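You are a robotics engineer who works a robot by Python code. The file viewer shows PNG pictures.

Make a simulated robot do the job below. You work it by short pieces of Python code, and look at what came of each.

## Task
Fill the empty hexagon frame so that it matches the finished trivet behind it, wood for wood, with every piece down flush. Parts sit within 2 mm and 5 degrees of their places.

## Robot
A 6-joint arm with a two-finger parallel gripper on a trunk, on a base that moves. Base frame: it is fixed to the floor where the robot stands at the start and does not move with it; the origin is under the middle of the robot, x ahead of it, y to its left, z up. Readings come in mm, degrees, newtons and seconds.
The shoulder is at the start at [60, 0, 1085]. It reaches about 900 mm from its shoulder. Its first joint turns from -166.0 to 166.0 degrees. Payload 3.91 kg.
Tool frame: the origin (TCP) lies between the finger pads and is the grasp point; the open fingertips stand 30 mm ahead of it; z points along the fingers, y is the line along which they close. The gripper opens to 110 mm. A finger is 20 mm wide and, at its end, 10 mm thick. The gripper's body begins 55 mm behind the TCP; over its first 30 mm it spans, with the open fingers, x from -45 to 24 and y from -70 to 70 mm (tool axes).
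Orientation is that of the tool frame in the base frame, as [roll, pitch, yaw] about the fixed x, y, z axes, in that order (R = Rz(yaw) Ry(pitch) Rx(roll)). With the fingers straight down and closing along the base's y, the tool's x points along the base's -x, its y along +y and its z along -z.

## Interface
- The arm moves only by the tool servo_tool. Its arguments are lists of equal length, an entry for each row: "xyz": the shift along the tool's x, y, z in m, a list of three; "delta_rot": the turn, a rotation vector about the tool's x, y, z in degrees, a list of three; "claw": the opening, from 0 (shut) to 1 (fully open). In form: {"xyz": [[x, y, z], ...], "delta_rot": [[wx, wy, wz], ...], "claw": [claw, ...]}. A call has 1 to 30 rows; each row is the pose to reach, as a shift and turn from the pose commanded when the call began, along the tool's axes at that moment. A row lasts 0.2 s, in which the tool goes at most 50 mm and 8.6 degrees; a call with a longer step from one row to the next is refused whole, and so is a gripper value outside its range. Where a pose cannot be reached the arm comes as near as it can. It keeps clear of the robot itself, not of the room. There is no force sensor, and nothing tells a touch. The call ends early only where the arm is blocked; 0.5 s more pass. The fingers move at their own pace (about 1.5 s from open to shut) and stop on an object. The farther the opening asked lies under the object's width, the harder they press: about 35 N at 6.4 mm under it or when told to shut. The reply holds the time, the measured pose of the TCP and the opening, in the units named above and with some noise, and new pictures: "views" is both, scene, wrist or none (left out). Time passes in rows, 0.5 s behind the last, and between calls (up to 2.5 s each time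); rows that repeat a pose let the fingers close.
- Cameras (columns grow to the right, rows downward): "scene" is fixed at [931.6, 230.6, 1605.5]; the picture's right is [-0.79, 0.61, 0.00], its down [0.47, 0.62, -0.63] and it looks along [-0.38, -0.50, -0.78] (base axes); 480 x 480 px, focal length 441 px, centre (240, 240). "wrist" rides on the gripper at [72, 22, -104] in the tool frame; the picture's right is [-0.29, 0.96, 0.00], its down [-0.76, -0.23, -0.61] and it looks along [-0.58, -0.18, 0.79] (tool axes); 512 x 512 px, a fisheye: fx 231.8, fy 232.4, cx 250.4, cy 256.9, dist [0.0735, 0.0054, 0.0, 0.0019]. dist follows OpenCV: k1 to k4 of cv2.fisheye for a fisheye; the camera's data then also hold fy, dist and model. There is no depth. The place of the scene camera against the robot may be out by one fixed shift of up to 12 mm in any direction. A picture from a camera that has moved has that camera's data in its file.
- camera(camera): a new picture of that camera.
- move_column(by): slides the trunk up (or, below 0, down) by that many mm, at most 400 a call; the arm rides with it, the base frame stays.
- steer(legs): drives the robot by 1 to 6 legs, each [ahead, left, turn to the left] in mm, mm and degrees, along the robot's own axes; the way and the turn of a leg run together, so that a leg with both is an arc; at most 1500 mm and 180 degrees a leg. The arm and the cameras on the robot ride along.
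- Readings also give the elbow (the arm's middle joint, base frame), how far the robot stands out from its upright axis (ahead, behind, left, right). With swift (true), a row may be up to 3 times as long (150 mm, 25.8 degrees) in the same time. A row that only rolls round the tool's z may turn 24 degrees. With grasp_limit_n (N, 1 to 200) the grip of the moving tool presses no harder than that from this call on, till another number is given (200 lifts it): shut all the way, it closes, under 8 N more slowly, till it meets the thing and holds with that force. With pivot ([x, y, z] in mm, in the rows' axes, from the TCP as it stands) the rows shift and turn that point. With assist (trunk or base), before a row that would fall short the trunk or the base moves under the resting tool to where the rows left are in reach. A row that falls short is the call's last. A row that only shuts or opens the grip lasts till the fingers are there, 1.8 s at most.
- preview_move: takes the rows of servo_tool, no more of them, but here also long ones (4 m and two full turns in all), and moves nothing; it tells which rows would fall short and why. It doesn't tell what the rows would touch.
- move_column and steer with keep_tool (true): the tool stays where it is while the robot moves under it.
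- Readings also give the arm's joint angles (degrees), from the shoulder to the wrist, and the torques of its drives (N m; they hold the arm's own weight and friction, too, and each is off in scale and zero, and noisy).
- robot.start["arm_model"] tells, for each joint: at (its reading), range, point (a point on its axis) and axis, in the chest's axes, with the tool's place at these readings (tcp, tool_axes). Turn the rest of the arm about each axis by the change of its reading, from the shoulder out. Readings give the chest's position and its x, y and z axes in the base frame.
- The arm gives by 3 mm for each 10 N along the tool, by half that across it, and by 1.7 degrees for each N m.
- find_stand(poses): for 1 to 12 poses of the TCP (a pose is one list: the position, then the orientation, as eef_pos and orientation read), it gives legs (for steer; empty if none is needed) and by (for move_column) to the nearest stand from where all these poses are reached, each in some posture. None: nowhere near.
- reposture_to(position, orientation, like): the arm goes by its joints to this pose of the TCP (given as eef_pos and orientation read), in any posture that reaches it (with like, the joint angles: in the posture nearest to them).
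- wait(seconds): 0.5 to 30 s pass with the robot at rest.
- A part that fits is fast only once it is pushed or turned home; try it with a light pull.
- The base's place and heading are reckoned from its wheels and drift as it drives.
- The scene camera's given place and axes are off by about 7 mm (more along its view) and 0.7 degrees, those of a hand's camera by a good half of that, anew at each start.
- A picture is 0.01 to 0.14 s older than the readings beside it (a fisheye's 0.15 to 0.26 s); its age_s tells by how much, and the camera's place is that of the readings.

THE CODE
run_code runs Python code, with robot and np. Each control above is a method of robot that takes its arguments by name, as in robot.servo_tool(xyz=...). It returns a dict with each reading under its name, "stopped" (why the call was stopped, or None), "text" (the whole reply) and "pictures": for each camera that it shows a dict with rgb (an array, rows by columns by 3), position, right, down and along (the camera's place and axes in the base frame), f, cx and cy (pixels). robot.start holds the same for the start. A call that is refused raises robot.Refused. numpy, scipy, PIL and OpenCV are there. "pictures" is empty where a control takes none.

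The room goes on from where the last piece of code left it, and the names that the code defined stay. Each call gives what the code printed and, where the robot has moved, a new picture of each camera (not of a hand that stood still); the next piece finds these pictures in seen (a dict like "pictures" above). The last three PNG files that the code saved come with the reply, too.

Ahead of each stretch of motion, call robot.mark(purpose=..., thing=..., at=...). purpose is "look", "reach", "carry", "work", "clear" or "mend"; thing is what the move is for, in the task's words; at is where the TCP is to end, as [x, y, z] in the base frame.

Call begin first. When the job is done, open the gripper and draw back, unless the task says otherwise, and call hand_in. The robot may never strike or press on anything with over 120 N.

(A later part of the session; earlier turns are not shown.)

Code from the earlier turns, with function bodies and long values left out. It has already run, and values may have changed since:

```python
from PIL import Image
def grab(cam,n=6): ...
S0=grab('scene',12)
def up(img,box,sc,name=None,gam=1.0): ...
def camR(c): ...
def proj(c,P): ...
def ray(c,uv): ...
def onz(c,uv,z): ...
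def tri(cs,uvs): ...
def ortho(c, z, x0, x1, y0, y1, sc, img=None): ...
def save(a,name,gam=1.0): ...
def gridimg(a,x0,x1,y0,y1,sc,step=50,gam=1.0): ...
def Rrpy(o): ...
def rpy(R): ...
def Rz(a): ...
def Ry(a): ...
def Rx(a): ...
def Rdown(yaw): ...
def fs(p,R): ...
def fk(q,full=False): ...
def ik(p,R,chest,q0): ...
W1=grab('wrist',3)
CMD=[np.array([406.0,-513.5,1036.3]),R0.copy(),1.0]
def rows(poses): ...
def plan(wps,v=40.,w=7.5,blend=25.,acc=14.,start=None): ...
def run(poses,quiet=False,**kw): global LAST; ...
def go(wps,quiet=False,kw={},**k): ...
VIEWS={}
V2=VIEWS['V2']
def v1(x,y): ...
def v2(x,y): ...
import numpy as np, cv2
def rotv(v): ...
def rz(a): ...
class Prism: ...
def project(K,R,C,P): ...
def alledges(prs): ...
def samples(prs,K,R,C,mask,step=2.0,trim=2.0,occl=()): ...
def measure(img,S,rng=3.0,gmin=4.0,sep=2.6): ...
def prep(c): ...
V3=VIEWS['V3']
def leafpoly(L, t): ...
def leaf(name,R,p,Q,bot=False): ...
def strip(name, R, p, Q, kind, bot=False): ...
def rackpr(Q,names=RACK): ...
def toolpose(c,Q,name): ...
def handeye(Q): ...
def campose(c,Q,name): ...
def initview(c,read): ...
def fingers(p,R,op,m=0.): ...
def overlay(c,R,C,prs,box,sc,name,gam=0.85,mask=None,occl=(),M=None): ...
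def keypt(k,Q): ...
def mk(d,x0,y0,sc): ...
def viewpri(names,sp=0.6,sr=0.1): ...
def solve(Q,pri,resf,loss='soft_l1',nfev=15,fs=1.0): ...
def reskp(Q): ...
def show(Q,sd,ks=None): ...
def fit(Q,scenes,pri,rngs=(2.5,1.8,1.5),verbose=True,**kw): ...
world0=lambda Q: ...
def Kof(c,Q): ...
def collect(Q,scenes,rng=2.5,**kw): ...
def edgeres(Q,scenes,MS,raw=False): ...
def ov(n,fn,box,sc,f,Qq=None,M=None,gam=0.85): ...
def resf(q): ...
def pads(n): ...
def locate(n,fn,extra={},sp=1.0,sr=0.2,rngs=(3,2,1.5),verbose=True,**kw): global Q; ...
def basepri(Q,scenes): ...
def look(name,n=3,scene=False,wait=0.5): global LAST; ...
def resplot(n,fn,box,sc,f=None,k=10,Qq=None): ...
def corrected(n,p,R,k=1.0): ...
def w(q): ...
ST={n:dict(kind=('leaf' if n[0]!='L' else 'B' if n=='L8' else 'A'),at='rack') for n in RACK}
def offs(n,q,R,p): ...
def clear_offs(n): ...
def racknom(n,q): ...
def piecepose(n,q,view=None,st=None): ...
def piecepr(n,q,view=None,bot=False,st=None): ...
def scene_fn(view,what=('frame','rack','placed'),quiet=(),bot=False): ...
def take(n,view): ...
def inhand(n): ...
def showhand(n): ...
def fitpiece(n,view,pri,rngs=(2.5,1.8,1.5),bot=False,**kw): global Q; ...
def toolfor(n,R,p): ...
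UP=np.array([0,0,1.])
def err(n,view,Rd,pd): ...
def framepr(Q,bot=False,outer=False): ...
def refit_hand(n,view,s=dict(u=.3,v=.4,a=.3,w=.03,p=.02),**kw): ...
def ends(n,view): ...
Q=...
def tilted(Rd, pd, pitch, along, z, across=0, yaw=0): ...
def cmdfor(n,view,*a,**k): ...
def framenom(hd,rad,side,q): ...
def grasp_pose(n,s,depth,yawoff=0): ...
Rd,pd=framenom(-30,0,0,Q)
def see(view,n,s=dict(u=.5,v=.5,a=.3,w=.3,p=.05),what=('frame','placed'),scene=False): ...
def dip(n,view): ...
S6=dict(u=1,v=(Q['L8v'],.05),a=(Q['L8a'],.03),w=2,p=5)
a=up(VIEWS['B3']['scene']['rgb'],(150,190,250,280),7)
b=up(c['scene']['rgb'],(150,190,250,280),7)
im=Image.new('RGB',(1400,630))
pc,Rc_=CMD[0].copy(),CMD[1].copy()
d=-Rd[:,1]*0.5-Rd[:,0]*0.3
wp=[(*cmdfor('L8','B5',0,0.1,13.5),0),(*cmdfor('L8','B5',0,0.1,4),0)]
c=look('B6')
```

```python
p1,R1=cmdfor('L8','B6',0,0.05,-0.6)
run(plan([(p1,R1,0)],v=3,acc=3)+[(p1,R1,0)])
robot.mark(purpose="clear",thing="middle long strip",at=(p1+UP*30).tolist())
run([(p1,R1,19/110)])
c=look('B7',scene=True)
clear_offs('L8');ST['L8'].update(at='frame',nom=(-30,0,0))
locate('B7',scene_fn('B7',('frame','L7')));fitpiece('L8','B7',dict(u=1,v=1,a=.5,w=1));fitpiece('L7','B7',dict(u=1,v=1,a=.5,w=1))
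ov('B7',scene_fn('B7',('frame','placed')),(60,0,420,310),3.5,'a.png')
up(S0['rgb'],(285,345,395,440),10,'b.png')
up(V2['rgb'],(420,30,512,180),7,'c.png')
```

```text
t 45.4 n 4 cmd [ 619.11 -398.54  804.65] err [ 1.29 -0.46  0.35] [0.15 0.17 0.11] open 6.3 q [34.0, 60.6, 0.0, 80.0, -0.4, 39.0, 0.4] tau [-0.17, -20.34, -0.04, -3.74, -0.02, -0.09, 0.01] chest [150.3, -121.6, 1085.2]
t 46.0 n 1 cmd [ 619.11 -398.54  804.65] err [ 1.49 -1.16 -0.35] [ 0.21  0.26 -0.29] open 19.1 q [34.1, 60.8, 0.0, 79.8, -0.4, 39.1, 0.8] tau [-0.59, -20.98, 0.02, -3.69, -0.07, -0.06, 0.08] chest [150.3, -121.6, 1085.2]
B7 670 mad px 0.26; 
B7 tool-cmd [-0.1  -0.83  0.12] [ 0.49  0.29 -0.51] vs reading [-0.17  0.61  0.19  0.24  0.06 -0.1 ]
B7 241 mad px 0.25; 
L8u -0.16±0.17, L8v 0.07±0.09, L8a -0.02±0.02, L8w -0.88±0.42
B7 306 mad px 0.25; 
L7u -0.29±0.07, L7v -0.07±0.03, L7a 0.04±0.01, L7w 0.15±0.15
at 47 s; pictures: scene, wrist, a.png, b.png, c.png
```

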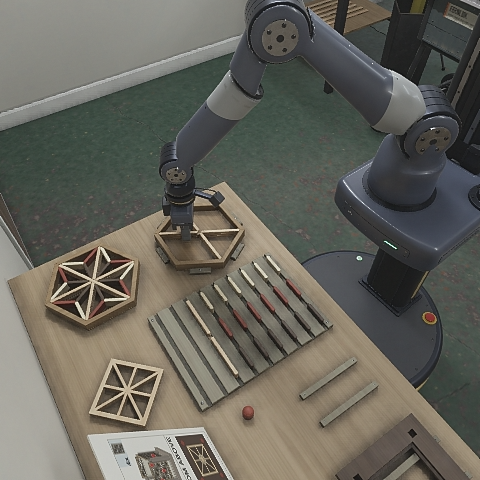

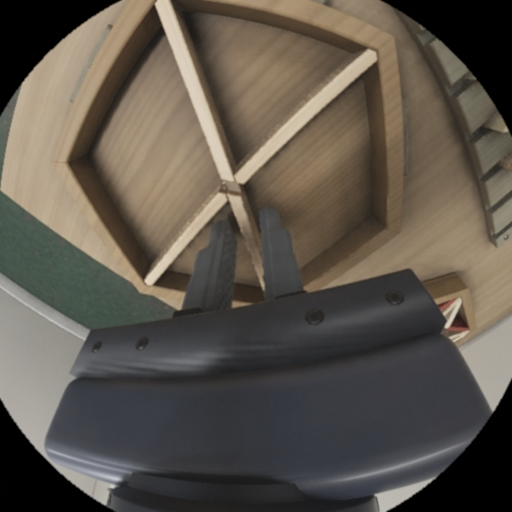

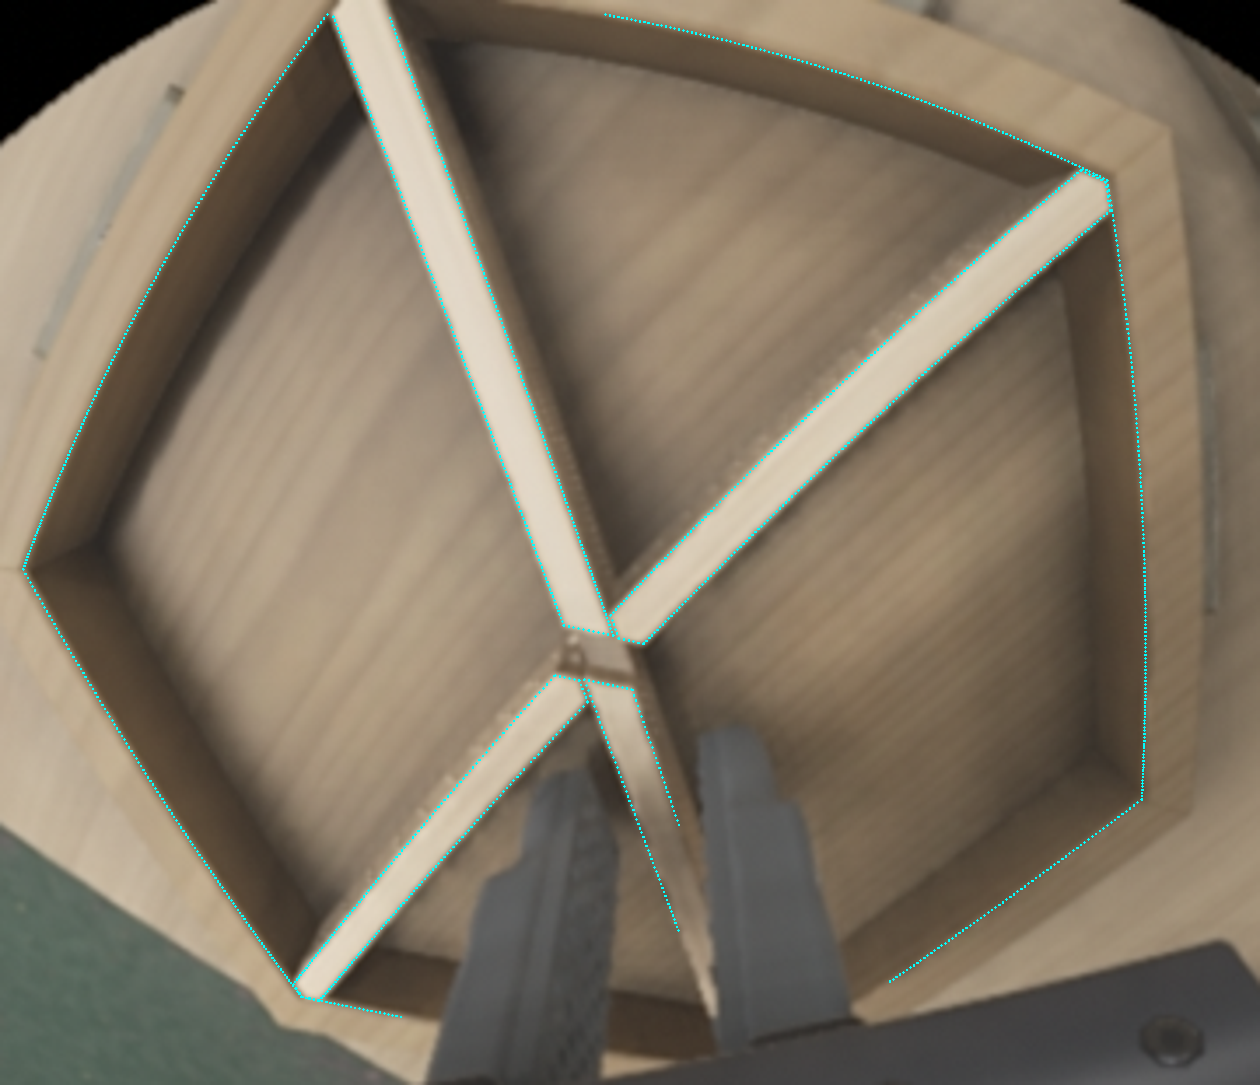

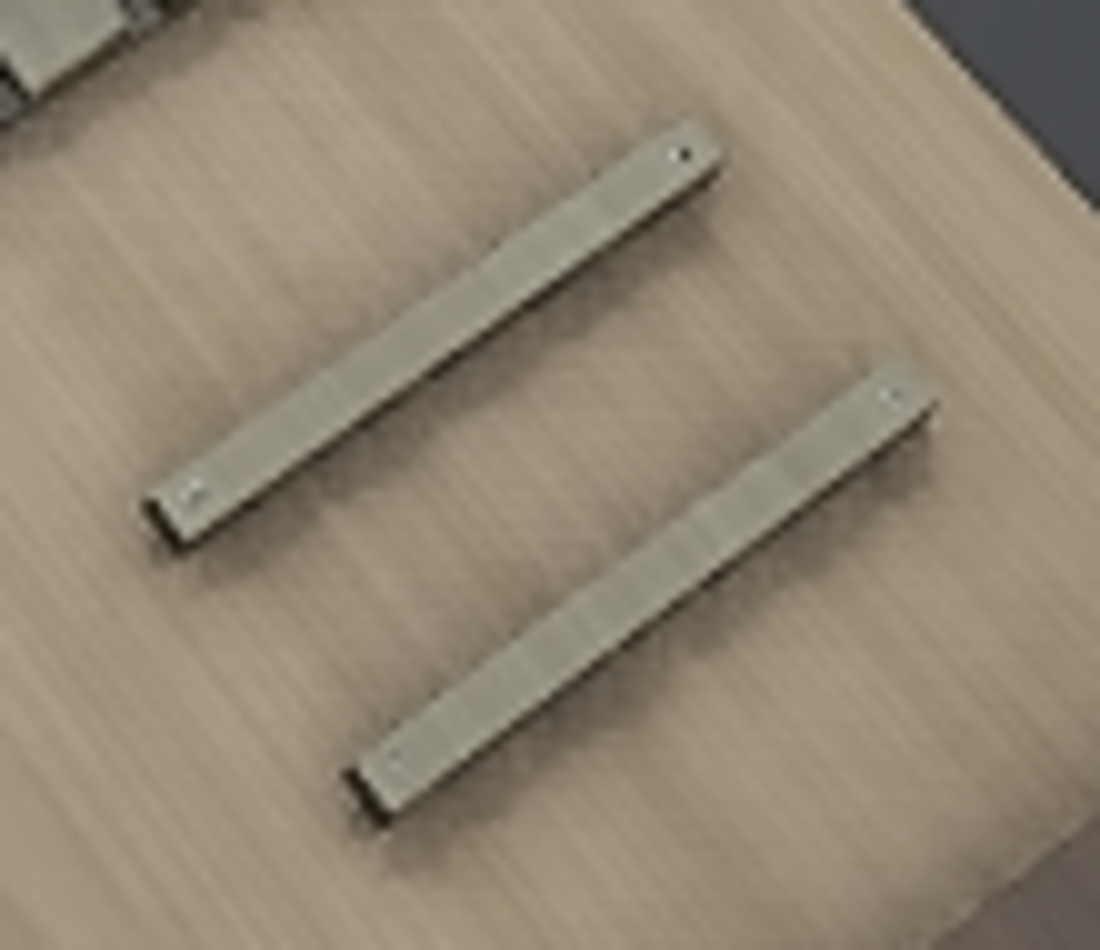

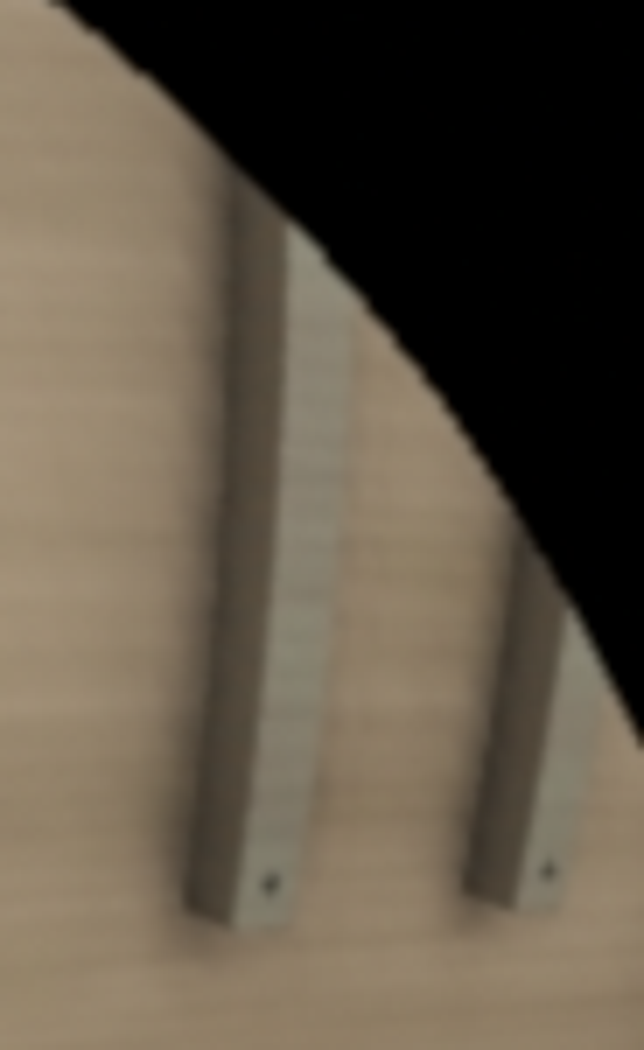

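```python
def cam(n,q=None):
    q=q or Q;c=VIEWS[n];R,C=campose(c,q,n);d=dict(c);d.update(Kof(c,q));d.update(right=R[0],down=R[1],along=R[2],position=C);return d
print(tri([cam('S0'),cam('V2')],[(285+19.2,345+49.2),(420+270/7,30+885/7)]))
print(tri([cam('S0'),cam('V2')],[(285+39.6,345+76),(420+548/7,30+872/7)]))
def rails(q,bot=True):
    out=[]
    for sg in(-1,1):
        R=rz(q['la']);p=np.array([q['lx'],q['ly'],0])+R@np.array([0,sg*q['ls']/2,0]);a,b=q['ll']/2,q['lw']/2
        out.append(Prism('rail%d'%sg,[(-a,-b),(a,-b),(a,b),(-a,b)],q['lz0'],q['lz1'],R,p,bot=range(4) if bot else None))
    return out
z=776
P=[onz(cam('S0'),np.array((285+x/10,345+y/10)),z) for x,y in((192,492),(683,153),(396,760),(893,395))];print(np.array(P))
cen=np.mean(P,0);Q.update(lx=cen[0],ly=cen[1],la=-4.4,ls=60,ll=140,lw=12,lz0=764,lz1=z)
scr={n:rails for n in('S0','V2','W0')}
Q,sd,M=fit(Q,scr,{k:(Q[k],5) for k in'lx ly la ls ll lw lz0 lz1'.split()},rngs=(2,1.5,1.2),sep=1.5);show(Q,sd)
a=ov('S0',rails,(285,345,395,440),6,None);b=ov('V2',rails,(420,30,512,180),5,None);c=ov('W0',rails,(440,210,512,290),7,None)
im=Image.new('RGB',(1630,750));im.paste(a,(0,0));im.paste(b,(660,0));im.paste(c,(1120,0));im.save('a.png')
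# table's front edge
for uv in((30+1168/6,180+9/6),(130+890/6,240),(130+1440/6,240+598/6),(285+90.5,345),(395,345+21.5),(480,452)):print(onz(cam('S0'),np.array(uv),764.5))
for uv in((200+76/4,180+277/4),(200+560/4,180+190/4),(200+800/4,180+150/4),(200+1100/4,180+105/4)):print('w',onz(cam('W0'),np.array(uv),764.5))
up(S0['rgb'],(300,380,480,480),7,'b.png')
```

```text
(array([660.78,  67.9 , 772.87]), [array([ 0.31, -0.05]), array([-0.36,  0.5 ])])
(array([665.12, 127.28, 773.14]), [array([ 0.31, -0.07]), array([-0.33,  0.44])])
[[662.36  68.2  776.  ]
 [537.92  78.71 776.  ]
 [666.6  127.37 776.  ]
 [542.37 137.66 776.  ]]
S0 79 mad px 0.13; V2 166 mad px 0.13; W0 103 mad px 0.11; 
lx 601.02±0.38, ly 103.17±0.13, la -4.27±0.07, ls 59.85±0.08, ll 138.66±0.75, lw 11.12±0.23, lz0 760.41±0.10, lz1 772.15±0.08
[ 426.98 -503.28  764.5 ]
[ 446.37 -254.16  764.5 ]
[470.94  66.72 764.5 ]
[471.07  81.89 764.5 ]
[475.8  137.28 764.5 ]
[481.47 334.67 764.5 ]
w [ 421.07 -505.16  764.5 ]
w [ 437.2 -268.1  764.5]
w [ 445.93 -140.45  764.5 ]
w [461.12  62.18 764.5 ]
at 47 s; pictures: a.png, b.png
```

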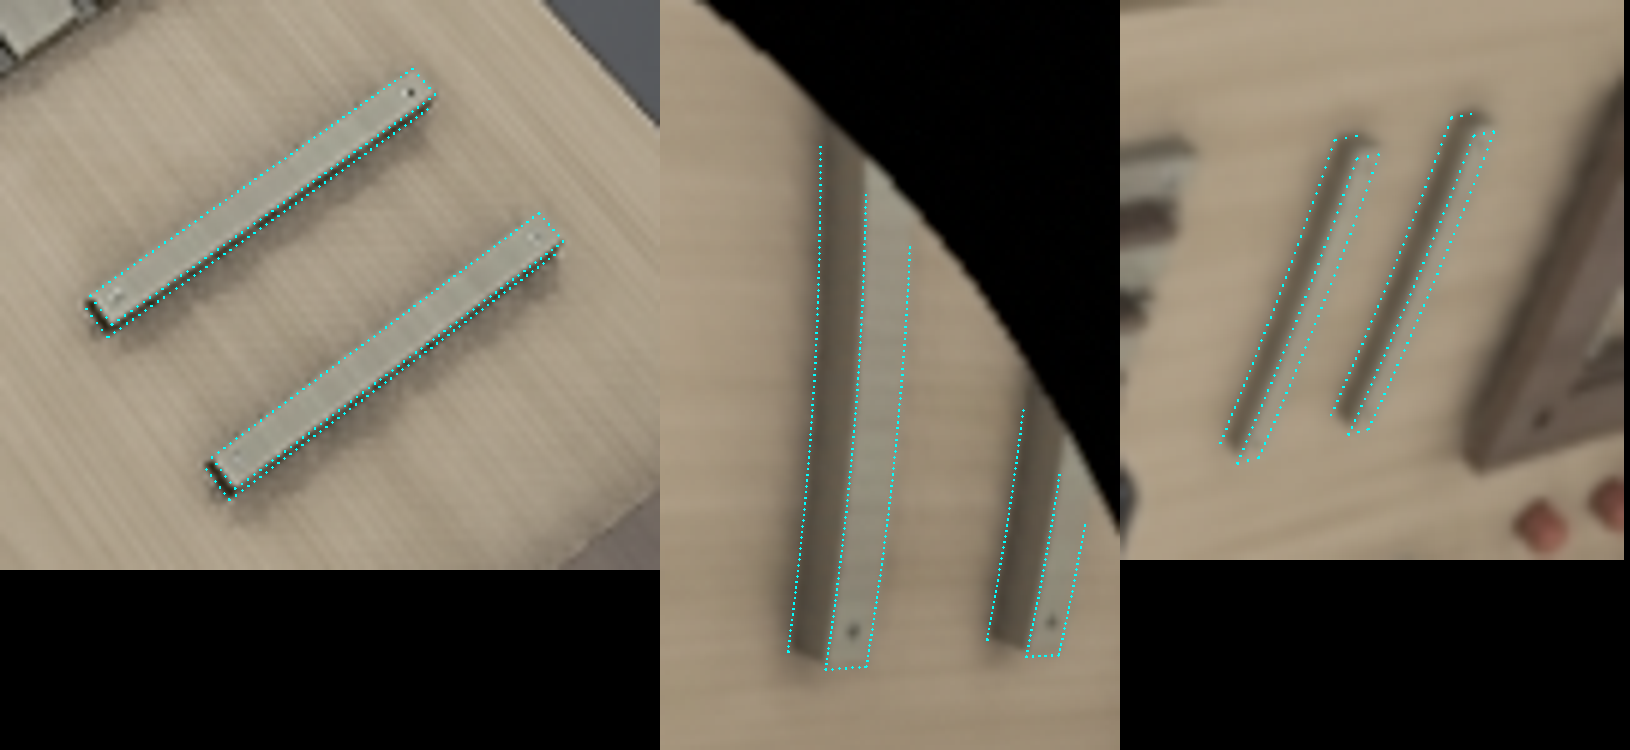

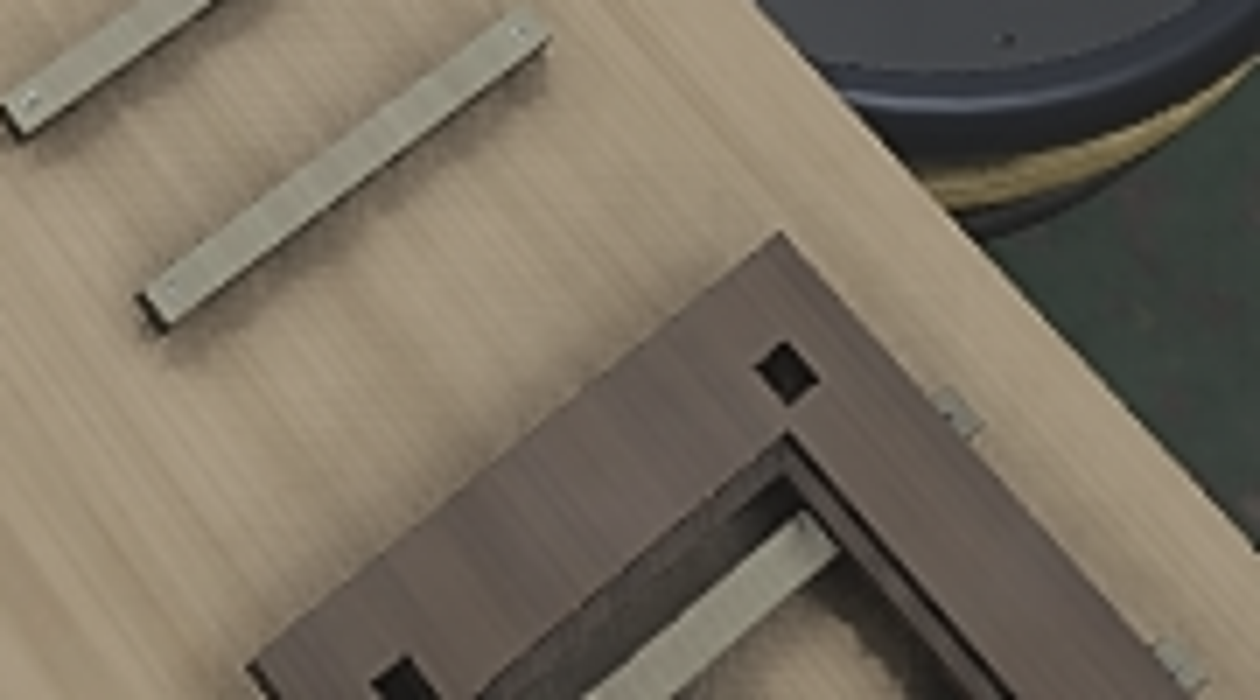

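```python
Rc,Tc=handeye(Q);ct=dict(Kof(V3,Q));ct.update(right=Rc[0],down=Rc[1],along=Rc[2],position=Tc)
def onx(uv,x):
    d=ray(ct,np.array(uv,float));return Tc+d*(x-Tc[0])/d[0]
for nm,(x,y) in dict(tip_in=(822,140),tip_out=(960,112),a=(995,175),step_in=(1040,320),step_out=(1115,340),b=(1165,470),c=(1225,680),base=(1290,925)).items():
    P=onx((185+x/10,195+y/10),9.5);print(nm,'thick',round(P[1]-27.3/2,1),'behind tip',round(30-P[2],1))
for nm,(x,y) in dict(tip_in=(1013,118),tip_out=(1080,100),step_in=(1170,195),step_out=(1230,200),c=(1345,320)).items():
    P=onx((130+x/5,170+y/5),9.5);print('W1',nm,'thick',round(P[1]-110.4/2,1),'behind tip',round(30-P[2],1))
print('bottle',onz(cam('W0'),np.array((200+1165/4,180+520/4)),761),tri([cam('W0'),cam('V2')],[(200+1115/4,180+462/4),(506,248)]))
CH=np.array([150.3,-121,1085.2])
def jpath(poses,q0,pr=3):
    qs=[];q=np.array(q0,float)
    for p,R,c in poses:
        q,e=ik(p,R,CH,q);qs.append(q)
        if e>1:print('miss',e)
    qs=np.array(qs)
    print(' rows',len(qs),'max step',np.abs(np.diff(qs,axis=0)).max(0).round(0),'\n min',qs.min(0).round(0),'max',qs.max(0).round(0),'\n end',qs[-1].round(0));return qs
la=Q['la'];XR=rz(la)[:,0];YR=rz(la)[:,1];RC=np.array([Q['lx'],Q['ly'],772.3])
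def Rtilt(t,side): return rz(la)@Ry(t)@Rdown(side)   # t>0: fingers point back toward the robot
for side in(-90,90):
    print('side',side)
    Ra=Rtilt(45,side);pa=RC-XR*58+UP*8-Ra[:,2]*30
    Rb=Rtilt(-75,side);pb=RC-XR*58+UP*3-Rb[:,2]*30
    qa,_=ik(pa,Ra,CH,[-20,70,0,60,17,89,105 if side<0 else -75]);print(qa)
    ps=plan([(pa+[20,0,60],Ra,0),(pb+[-25,0,70],Rb,0),(pb+[-25,0,0],Rb,0),(pb,Rb,0)],start=[pa,Ra,0]);qs=jpath(ps,qa)
    for hd in(30,-150):
        Rf=Rdown(Q['fa']+hd);pf=np.array([Q['fx'],Q['fy'],850]);print(' to heading',hd)
        jpath(plan([(pb+[0,0,70],Rb,0),(pf,Rf,0)],start=[pb,Rb,0]),qs[-1])
```

```text
tip_in thick 2.0 behind tip 1.4
tip_out thick 10.5 behind tip 2.3
a thick 11.5 behind tip 11.4
step_in thick 11.8 behind tip 27.9
step_out thick 15.2 behind tip 31.4
b thick 15.6 behind tip 43.1
c thick 15.4 behind tip 58.2
base thick 15.2 behind tip 72.0
W1 tip_in thick 1.0 behind tip 1.9
W1 tip_out thick 9.8 behind tip 1.1
W1 step_in thick 10.2 behind tip 27.4
W1 step_out thick 15.3 behind tip 30.8
W1 c thick 15.8 behind tip 53.6
bottle [953.59 350.08 761.  ] (array([832.89, 233.03, 752.44]), [array([-0.17, -0.11]), array([0.38, 0.19])])
side -90
[-23.41  73.69   0.    64.32  19.3   83.89 108.19]
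 rows 23 max step [ 4.  8.  0.  6. 31.  9. 33.] 
 min [ -72.   44.    0.   63. -112.   18.  108.] max [-23.  83.   0. 120.  19.  90. 282.] 
 end [ -67.   83.    0.  108. -112.   79.  280.]
 to heading 30
 rows 23 max step [13.  6.  0.  6. 19. 11. 12.] 
 min [ -67.   46.    0.   87. -360.   27.  234.] max [  34.   82.    0.  136. -111.   86.  300.] 
 end [  34.   52.    0.   87. -360.   40.  300.]
 to heading -150
 rows 17 max step [12.  6.  0.  8. 58. 14. 56.] 
 min [ -67.   44.    0.   87. -192.  -40.  257.] max [  34.   82.    0.  132. -111.   78.  313.] 
 end [  34.   52.    0.   87. -180.  -40.  300.]
side 90
[-23.39  73.7    0.    64.31  19.29  83.89 -71.82]
 rows 23 max step [ 4.  8.  0.  6. 31.  9. 33.] 
 min [ -72.   44.    0.   63. -112.   18.  -72.] max [-23.  83.   0. 120.  19.  90. 102.] 
 end [ -67.   83.    0.  108. -112.   79.  100.]
 to heading 30
 rows 17 max step [12.  6.  0.  8. 57. 14. 56.] 
 min [ -67.   44.    0.   87. -192.  -40.   77.] max [  34.   82.    0.  132. -111.   79.  133.] 
 end [  34.   52.    0.   87. -180.  -40.  120.]
 to heading -150
 rows 23 max step [13.  6.  0.  6. 19. 11. 12.] 
 min [ -67.   46.    0.   87. -360.   27.   54.] max [  34.   82.    0.  136. -111.   86.  120.] 
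 end [  34.   52.    0.   87. -360.   40.  120.]
at 47 s; pictures: none, as the robot has not moved
```

```python
def railco(P):return (np.array(P)-RC)@rz(la)
P,e=tri([cam('S0'),cam('W0')],[(300+252/7,380+663/7),(1120/1+0,0)][:1]+[(440+(1482-1120)/7,210+470/7)]);print(P,e,railco(P))
for z in(776,785,795):
    print(z,[railco(onz(cam('S0'),np.array(uv),z)) for uv in((300+780/7,380+232/7),(300+252/7,380+663/7))])
print('w foot',railco(onz(cam('W0'),np.array((440+(1468-1120)/7,210+452/7)),760.5)),railco(onz(cam('W0'),np.array((440+(1620-1120)/7,210+85/7)),760.5)))
print('edge',[railco(onz(cam('S0'),np.array(uv),760.5)) for uv in((130+1440/6,240+598/6),(285+90.5,345),(395,345+21.5),(300+756/7,380),(480,380+550/7))])
print('edge w',[railco(onz(cam('W0'),np.array(uv),760.5)) for uv in((200+800/4,180+150/4),(200+1100/4,180+105/4))])
print('rack corner',railco(racknom('D0',Q)[1]))
up(W1['rgb'],(400,110,512,300),6,'a.png')
```

```text
[713.3  205.32 782.02] [array([2.01, 0.26]), array([-0.93,  0.63])] [104.37 110.22   9.72]
776 [array([-79.98, 107.49,   3.7 ]), array([105.33, 107.73,   3.7 ])]
785 [array([-75.57, 107.94,  12.7 ]), array([107.76, 108.18,  12.7 ])]
795 [array([-70.67, 108.45,  22.7 ]), array([110.45, 108.68,  22.7 ])]
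w foot [116.42 132.51 -11.8 ] [-69.62 122.28 -11.8 ]
edge [array([-129.16,  -46.95,  -11.8 ]), array([-130.17,  -31.74,  -11.8 ]), array([-129.56,   24.11,  -11.8 ]), array([-130.45,   58.22,  -11.8 ]), array([-129.57,  229.27,  -11.8 ])]
edge w [array([-133.93, -251.81,  -11.8 ]), array([-133.86,  -46.42,  -11.8 ])]
rack corner [ -65.03 -151.31   13.75]
at 47 s; pictures: a.png
```

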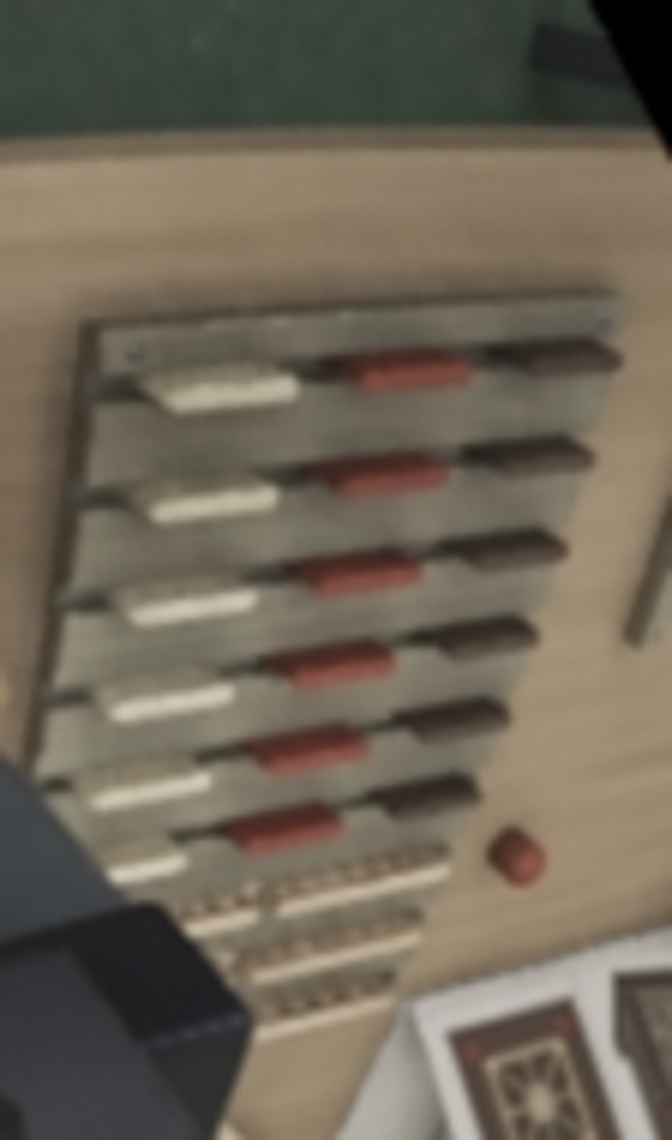

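```python
for k in'wrp':Q.pop('L8'+k,None);Q.pop('L7'+k,None)
pg,Rg=grasp_pose('L6',-29,11)
robot.mark(purpose="reach",thing="top long strip (to be turned over)",at=pg.tolist())
go([(CMD[0]+UP*36,CMD[1],19/110,20),(pg+UP*36,Rg,20/110),(pg+UP*18,Rg,20/110,12)],blend=15)
c=look('C1');locate('C1',scene_fn('C1',('rack',)))
p1,R1=corrected('C1',pg,Rg)
ps=plan([(p1,R1,CMD[2])],v=12,acc=6)
run(ps+[(p1,R1,0.0)])
c=look('C2');locate('C2',scene_fn('C2',('rack',),quiet=('L6',)))
take('L6','C2');showhand('L6')
Q['L6v']=-(ST['L6']['p'][1]-0.45)*ST['L6']['R'][1,1]
refit_hand('L6','C2',dict(u=.5,v=1,a=.5,w=.03,p=.02))
```

```text
t 50.1 n 14 cmd [ 736.67 -106.81  823.05] err [-0.27  1.41 -0.45] [-0.2   0.02 -0.15] open 19.1 q [-1.6, 61.7, 0.0, 72.2, -0.3, 46.2, 96.2] tau [0.02, -21.7, 0.07, -4.54, -0.07, -0.03, 0.03] chest [150.1, -120.4, 1085.0]
C1 677 mad px 0.22; 
C1 tool-cmd [ 1.73  0.26 -0.4 ] [-0.11  0.2  -0.15] vs reading [ 1.12 -0.73 -0.07  0.04  0.03  0.09]
t 52.2 n 5 cmd [ 734.94 -107.07  805.45] err [-0.24  0.07  0.35] [-0.01  0.19 -0.4 ] open 6.2 q [-1.4, 63.5, 0.0, 72.3, 0.2, 44.1, 95.6] tau [-0.16, -21.54, 0.04, -4.52, -0.06, -0.04, 0.03] chest [150.2, -120.5, 1085.0]
C2 563 mad px 0.21; 
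C2 tool-cmd [1.59 0.28 0.87] [-0.02  0.06 -0.12] vs reading [ 1.56  0.55  0.26 -0.08 -0.16  0.27]
L6 in hand p [-29.04   0.08  20.21] rot off (tool axes) [ 0.13 -0.1   0.03]
C2 88 mad px 0.28; 
L6u -0.39±0.11, L6v 0.10±0.12, L6a 0.04±0.09, L6w -0.00±0.03, L6p -0.00±0.02
L6 in hand p [-28.65   0.18  20.21] rot off (tool axes) [ 0.13 -0.1  -0.01]
at 53 s; pictures: scene, wrist
```

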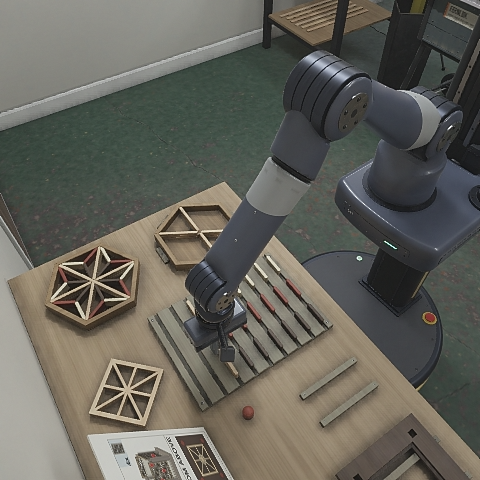

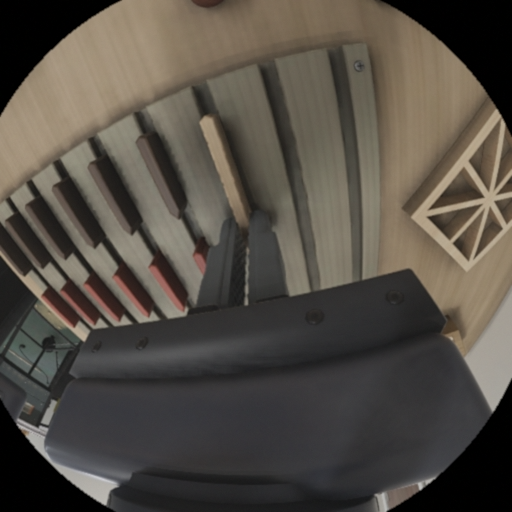

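```python
def railpt(x,y,z):return RC+rz(la)@np.array([x,y,z],float)
Rs=rz(la)@Ry(45)@rz(-90);ps_=railpt(-63,-19,0.3)-Rs@np.array([0,3.5,-21])
pt,Rt=toolfor('L6',Rs,ps_);print(pt,railco(pt),Rt[:,2])
wp=[(CMD[0]+UP*50,CMD[1],0,20),(pt+UP*50+XR*5,Rt,0),(pt+UP*15,Rt,0,12)]
ps=plan(wp,blend=18)
print(robot.preview_move(**rows(ps))['text'])
# lowest points along the way: strip's lower corner and the body's lower edge
for p,R,_ in ps[::2]:
    Rh,ph=inhand('L6');sb=min((p+R@(ph+Rh@np.array([x,3.5,-21])))[2] for x in(-99,99));bb=min((p+R@np.array([x,y,-55]))[2] for x in(-45,24) for y in(-70,70))
    print(railco(p),round(sb),round(bb))
```

```text
[565.38 115.47 804.41] [-36.46   9.62  32.11] [-0.7   0.05 -0.71]
every row is in reach
[ 149.19 -199.69   39.41] 770 866
[ 148.88 -199.32   75.56] 807 903
[ 114.57 -159.57   82.95] 814 899
[  65.15 -102.32   82.67] 815 881
[ 15.74 -45.07  82.38] 818 862
[-24.3    1.3   82.05] 822 847
[-33.97   9.62  64.48] 805 826
[-36.46   9.62  47.11] 788 809
at 53 s; pictures: scene, wrist
```

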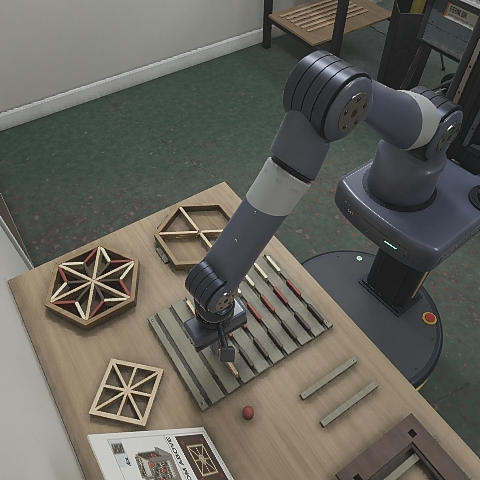

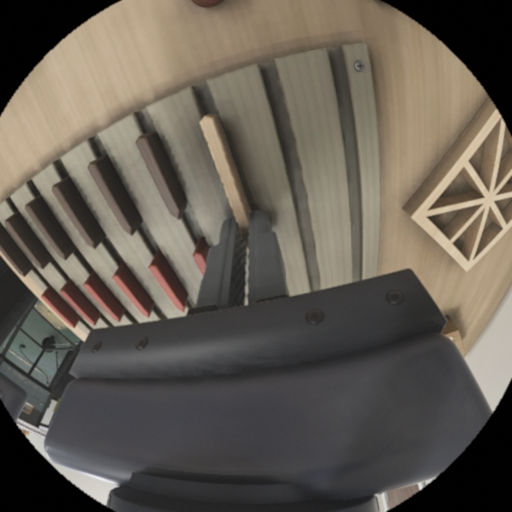

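```python
robot.mark(purpose="carry",thing="top long strip, to lay it flat on the rails for turning over",at=pt.tolist())
run(ps)
c=look('C3',scene=True)
def railscene(view,what,bot=False):
    f=scene_fn(view,what,bot=bot)
    return lambda q:rails(q,True)+f(q)
ov('C3',railscene('C3',('rack','hand')),(0,0,512,340),2.7,'a.png')
```

```text
t 56.0 n 15 cmd [565.38 115.47 819.41] err [-0.58 -0.17  1.19] [-0.05  0.14 -0.06] open 6.1 q [-24.2, 71.6, 0.0, 64.4, 19.8, 85.6, 109.4] tau [-0.49, -22.38, 0.11, -3.44, 0.28, 0.73, 0.02] chest [150.0, -120.7, 1084.1]
at 57 s; pictures: scene, wrist, a.png
```

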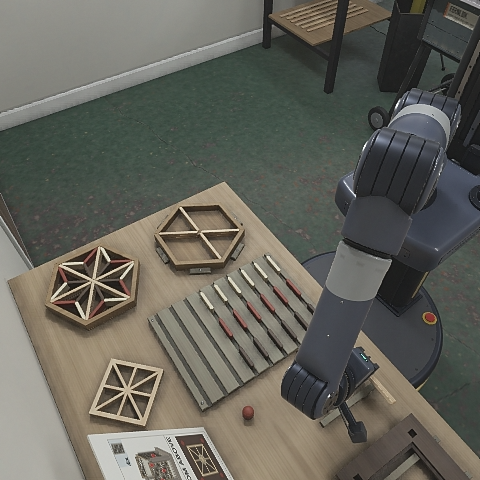

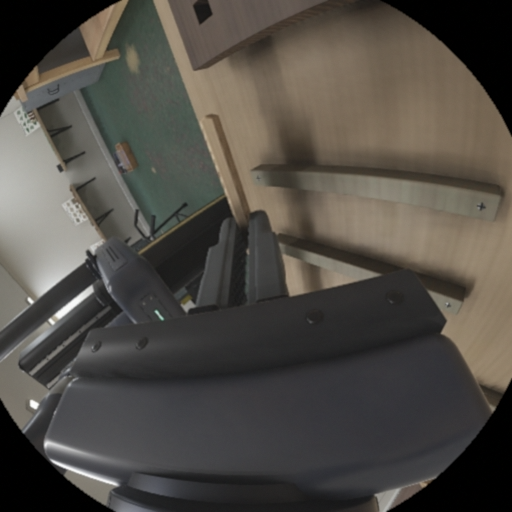

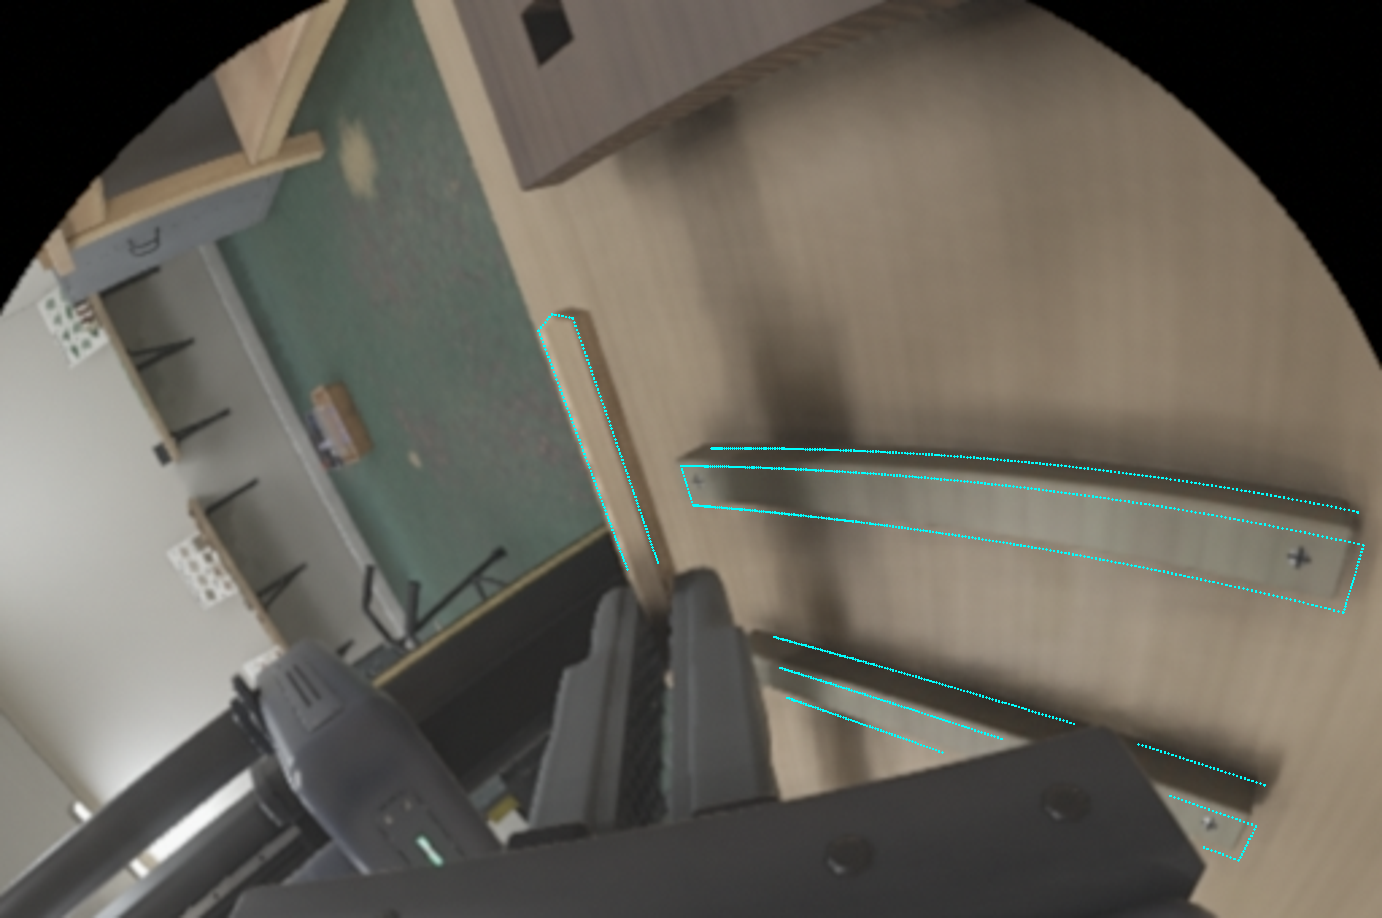

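```python
pts=[((-1,36,1),(680,459)),((-1,24,1),(692,500)),((1,36,1),(1353,528)),((1,24,1),(1335,597)),((-1,36,0),(708,441)),((1,36,0),(1360,501)),((1,-24,1),(1248,820)),((1,-36,1),(1235,852))]
def resf(q):
    c=VIEWS['C3'];R,C=campose(c,q,'C3');o=[]
    for (a,y,t),uv in pts:
        P=np.array([q['lx'],q['ly'],q['lz1'] if t else q['lz0']])+rz(q['la'])@np.array([a*q['ll']/2,y,0]);o.append((project(Kof(c,q),R,C,P)-np.array(uv)/2.7)/.7)
    return np.concatenate(o)
RP=dict(lx=(601,3),ly=(103,3),la=(-4.3,.3),ll=(140,1),lz0=(760.5,3),lz1=(772.3,3))
Q.update(ls=60,lw=12)
Q,sd,r=solve(Q,{**RP,**viewpri(['C3'],.3,.1)},resf);show(Q,sd);print(r*.7)
scr={'C3':rails}
Q,sd,M=fit(Q,scr,{**RP,**viewpri(['C3'],.3,.1),'lw':(12,.3),'ls':(60,.05)},rngs=(2,1.5,1.2),gmin=2.5);show(Q,sd)
c=VIEWS['C3'];c['p'],c['R']=toolpose(c,Q,'C3');print(c['p']-c['cmd'][0])
ov('C3',rails,(230,140,512,330),4.5,'a.png')
```

```text
lx 599.57±0.48, ly 104.25±0.44, la -4.29±0.15, ll 138.88±0.77, lz0 759.76±0.90, lz1 770.61±0.63, C3_x 0.01±0.30, C3_y -0.01±0.30, C3_z 0.02±0.30, C3_a 0.03±0.10, C3_b 0.03±0.10, C3_c -0.00±0.10
[-0.29 -0.41  0.07  0.09  1.01  0.44  0.04  1.83 -0.35  0.43 -3.28 -0.42  1.74 -2.22 -0.23 -0.19]
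C3 536 mad px 0.22; 
lx 598.69±0.44, ly 104.50±0.31, la -3.97±0.10, ll 139.44±0.64, lz0 759.72±0.36, lz1 771.27±0.34, C3_x 0.02±0.30, C3_y -0.01±0.30, C3_z 0.02±0.30, C3_a 0.06±0.09, C3_b 0.10±0.07, C3_c -0.04±0.09, lw 11.28±0.05, ls 60.01±0.05
[-0.14  0.29  1.03]
at 57 s; pictures: a.png
```

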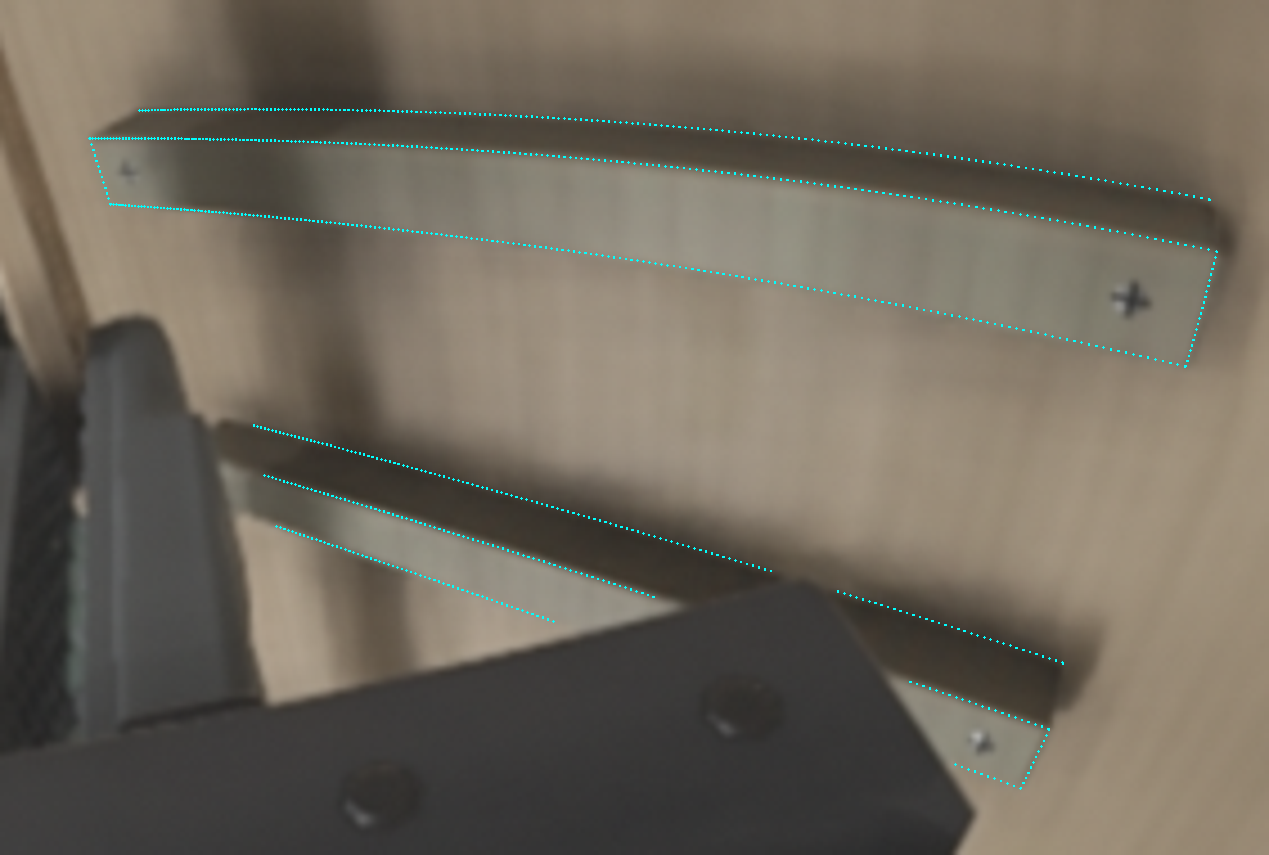

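```python
la=-4.2;XR=rz(la)[:,0];YR=rz(la)[:,1];RC=np.array([Q['lx'],Q['ly'],771.6])
Rs=rz(la)@Ry(45)@rz(-90);ps_=railpt(-63,-19,0.3)-Rs@np.array([0,3.5,-21])
pt,Rt=toolfor('L6',Rs,ps_);p1,R1=corrected('C3',pt,Rt)
run(plan([(p1,R1,0)],v=8,acc=4))
robot.mark(purpose="clear",thing="top long strip, laid flat on the rails",at=(p1+XR*20+UP*45).tolist())
run([(p1,R1,11/110),(p1,R1,17/110),(p1,R1,23/110)]+plan([(p1+XR*15,R1,23/110,5),(p1+XR*22+UP*45,R1,23/110,20)],blend=3,start=[p1,R1,23/110]))
c=look('C4',scene=True)
up(c['rgb'],(130,60,430,320),4.5,'a.png')
```

```text
t 58.2 n 5 cmd [563.18 116.47 802.68] err [ 0.42 -0.87 -0.08] [-0.14  0.14  0.06] open 6.1 q [-24.5, 73.4, 0.0, 64.0, 19.7, 83.9, 108.9] tau [0.06, -22.21, -0.08, -3.8, 0.3, 0.88, 0.08] chest [149.9, -120.7, 1084.1]
t 61.1 n 10 cmd [585.12 114.86 847.68] err [1.98 0.14 1.92] [ 0.05  0.03 -0.04] open 23.1 q [-23.3, 69.8, 0.0, 61.3, 19.0, 90.0, 110.1] tau [-0.39, -21.73, 0.18, -4.37, 0.24, 0.85, 0.08] chest [150.0, -120.7, 1084.1]
at 62 s; pictures: scene, wrist, a.png
```

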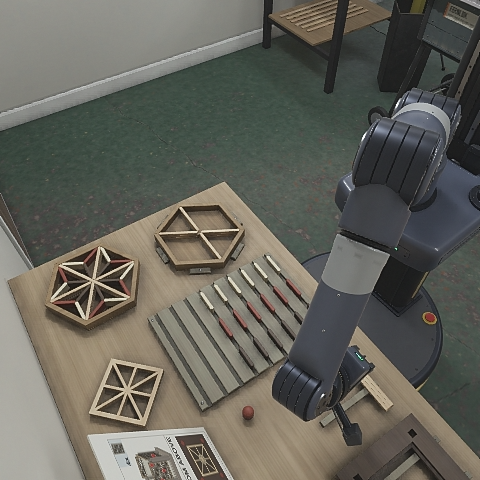

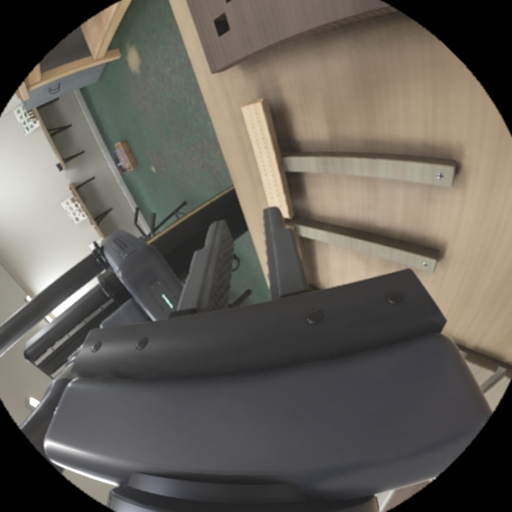

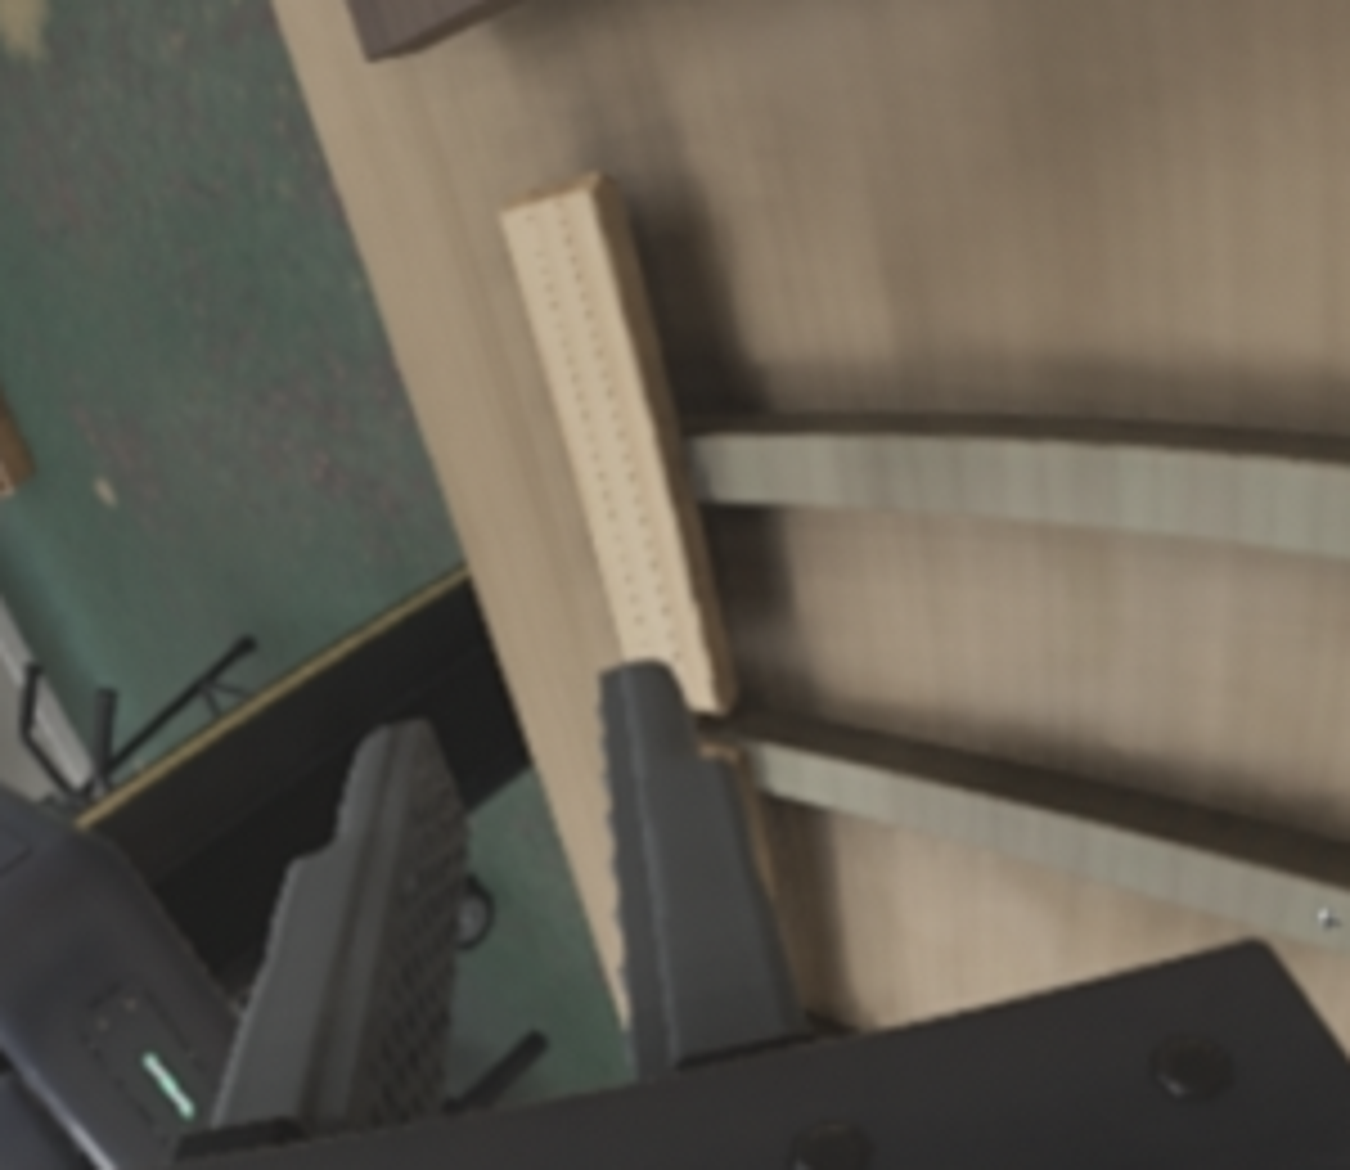

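```python
clear_offs('L6')
ST['L6'].update(kind='C',at='free',R=rz(la)@Ry(-90)@rz(-90),p=railpt(-63,-19,3.5))
RP2=dict(lx=(Q['lx'],1),ly=(Q['ly'],1),la=(-4.2,.2),lz0=(759.7,1),lz1=(771.3,1),ll=(139.4,.5))
Q,sd,M=fit(Q,{'C3':rails,'C4':lambda q:rails(q)+[p for p in scene_fn('C4',())(q) if p.name[:2]=='L6']},{**RP2,**viewpri(['C3','C4'],.6,.12)},rngs=(3,2,1.5),gmin=2.5);show(Q,sd)
RC=np.array([Q['lx'],Q['ly'],Q['lz1']+.3]);ST['L6']['p']=railpt(-63,-19,3.5)
c=cam('C4')
for uv in((500,213),(590,185),(618,660),(712,712)):print(railco(onz(c,np.array((130+uv[0]/4.5,60+uv[1]/4.5)),RC[2]+6.8)))
M=fitpiece('L6','C4',dict(u=3,w=3,p=2,v=.3),rngs=(3,2.5,1.5),bot=False)
def flat(view):
    return lambda q:rails(q)+piecepr('L6',q,view,True)
ov('C4',flat('C4'),(200,80,380,300),5,'a.png')
```

```text
C3 536 mad px 0.22; C4 426 mad px 0.20; 
lx 599.22±0.43, ly 104.73±0.39, la -4.06±0.08, lz0 759.64±0.38, lz1 771.26±0.37, ll 139.41±0.42, C3_x 0.53±0.40, C3_y 0.25±0.39, C3_z 0.07±0.38, C3_a 0.12±0.09, C3_b 0.10±0.07, C3_c -0.12±0.08, C4_x -0.72±0.40, C4_y -0.33±0.39, C4_z -0.03±0.38, C4_a -0.08±0.10, C4_b 0.10±0.09, C4_c 0.07±0.08
[-62.15  77.81   6.8 ]
[-41.78  78.23   6.8 ]
[-65.5   -6.27   6.8 ]
[-44.35 -14.18   6.8 ]
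C4 47 mad px 0.08; 
L6u -0.00±3.00, L6w 0.36±0.37, L6p -0.71±0.15, L6v 0.00±0.30
at 62 s; pictures: a.png
```

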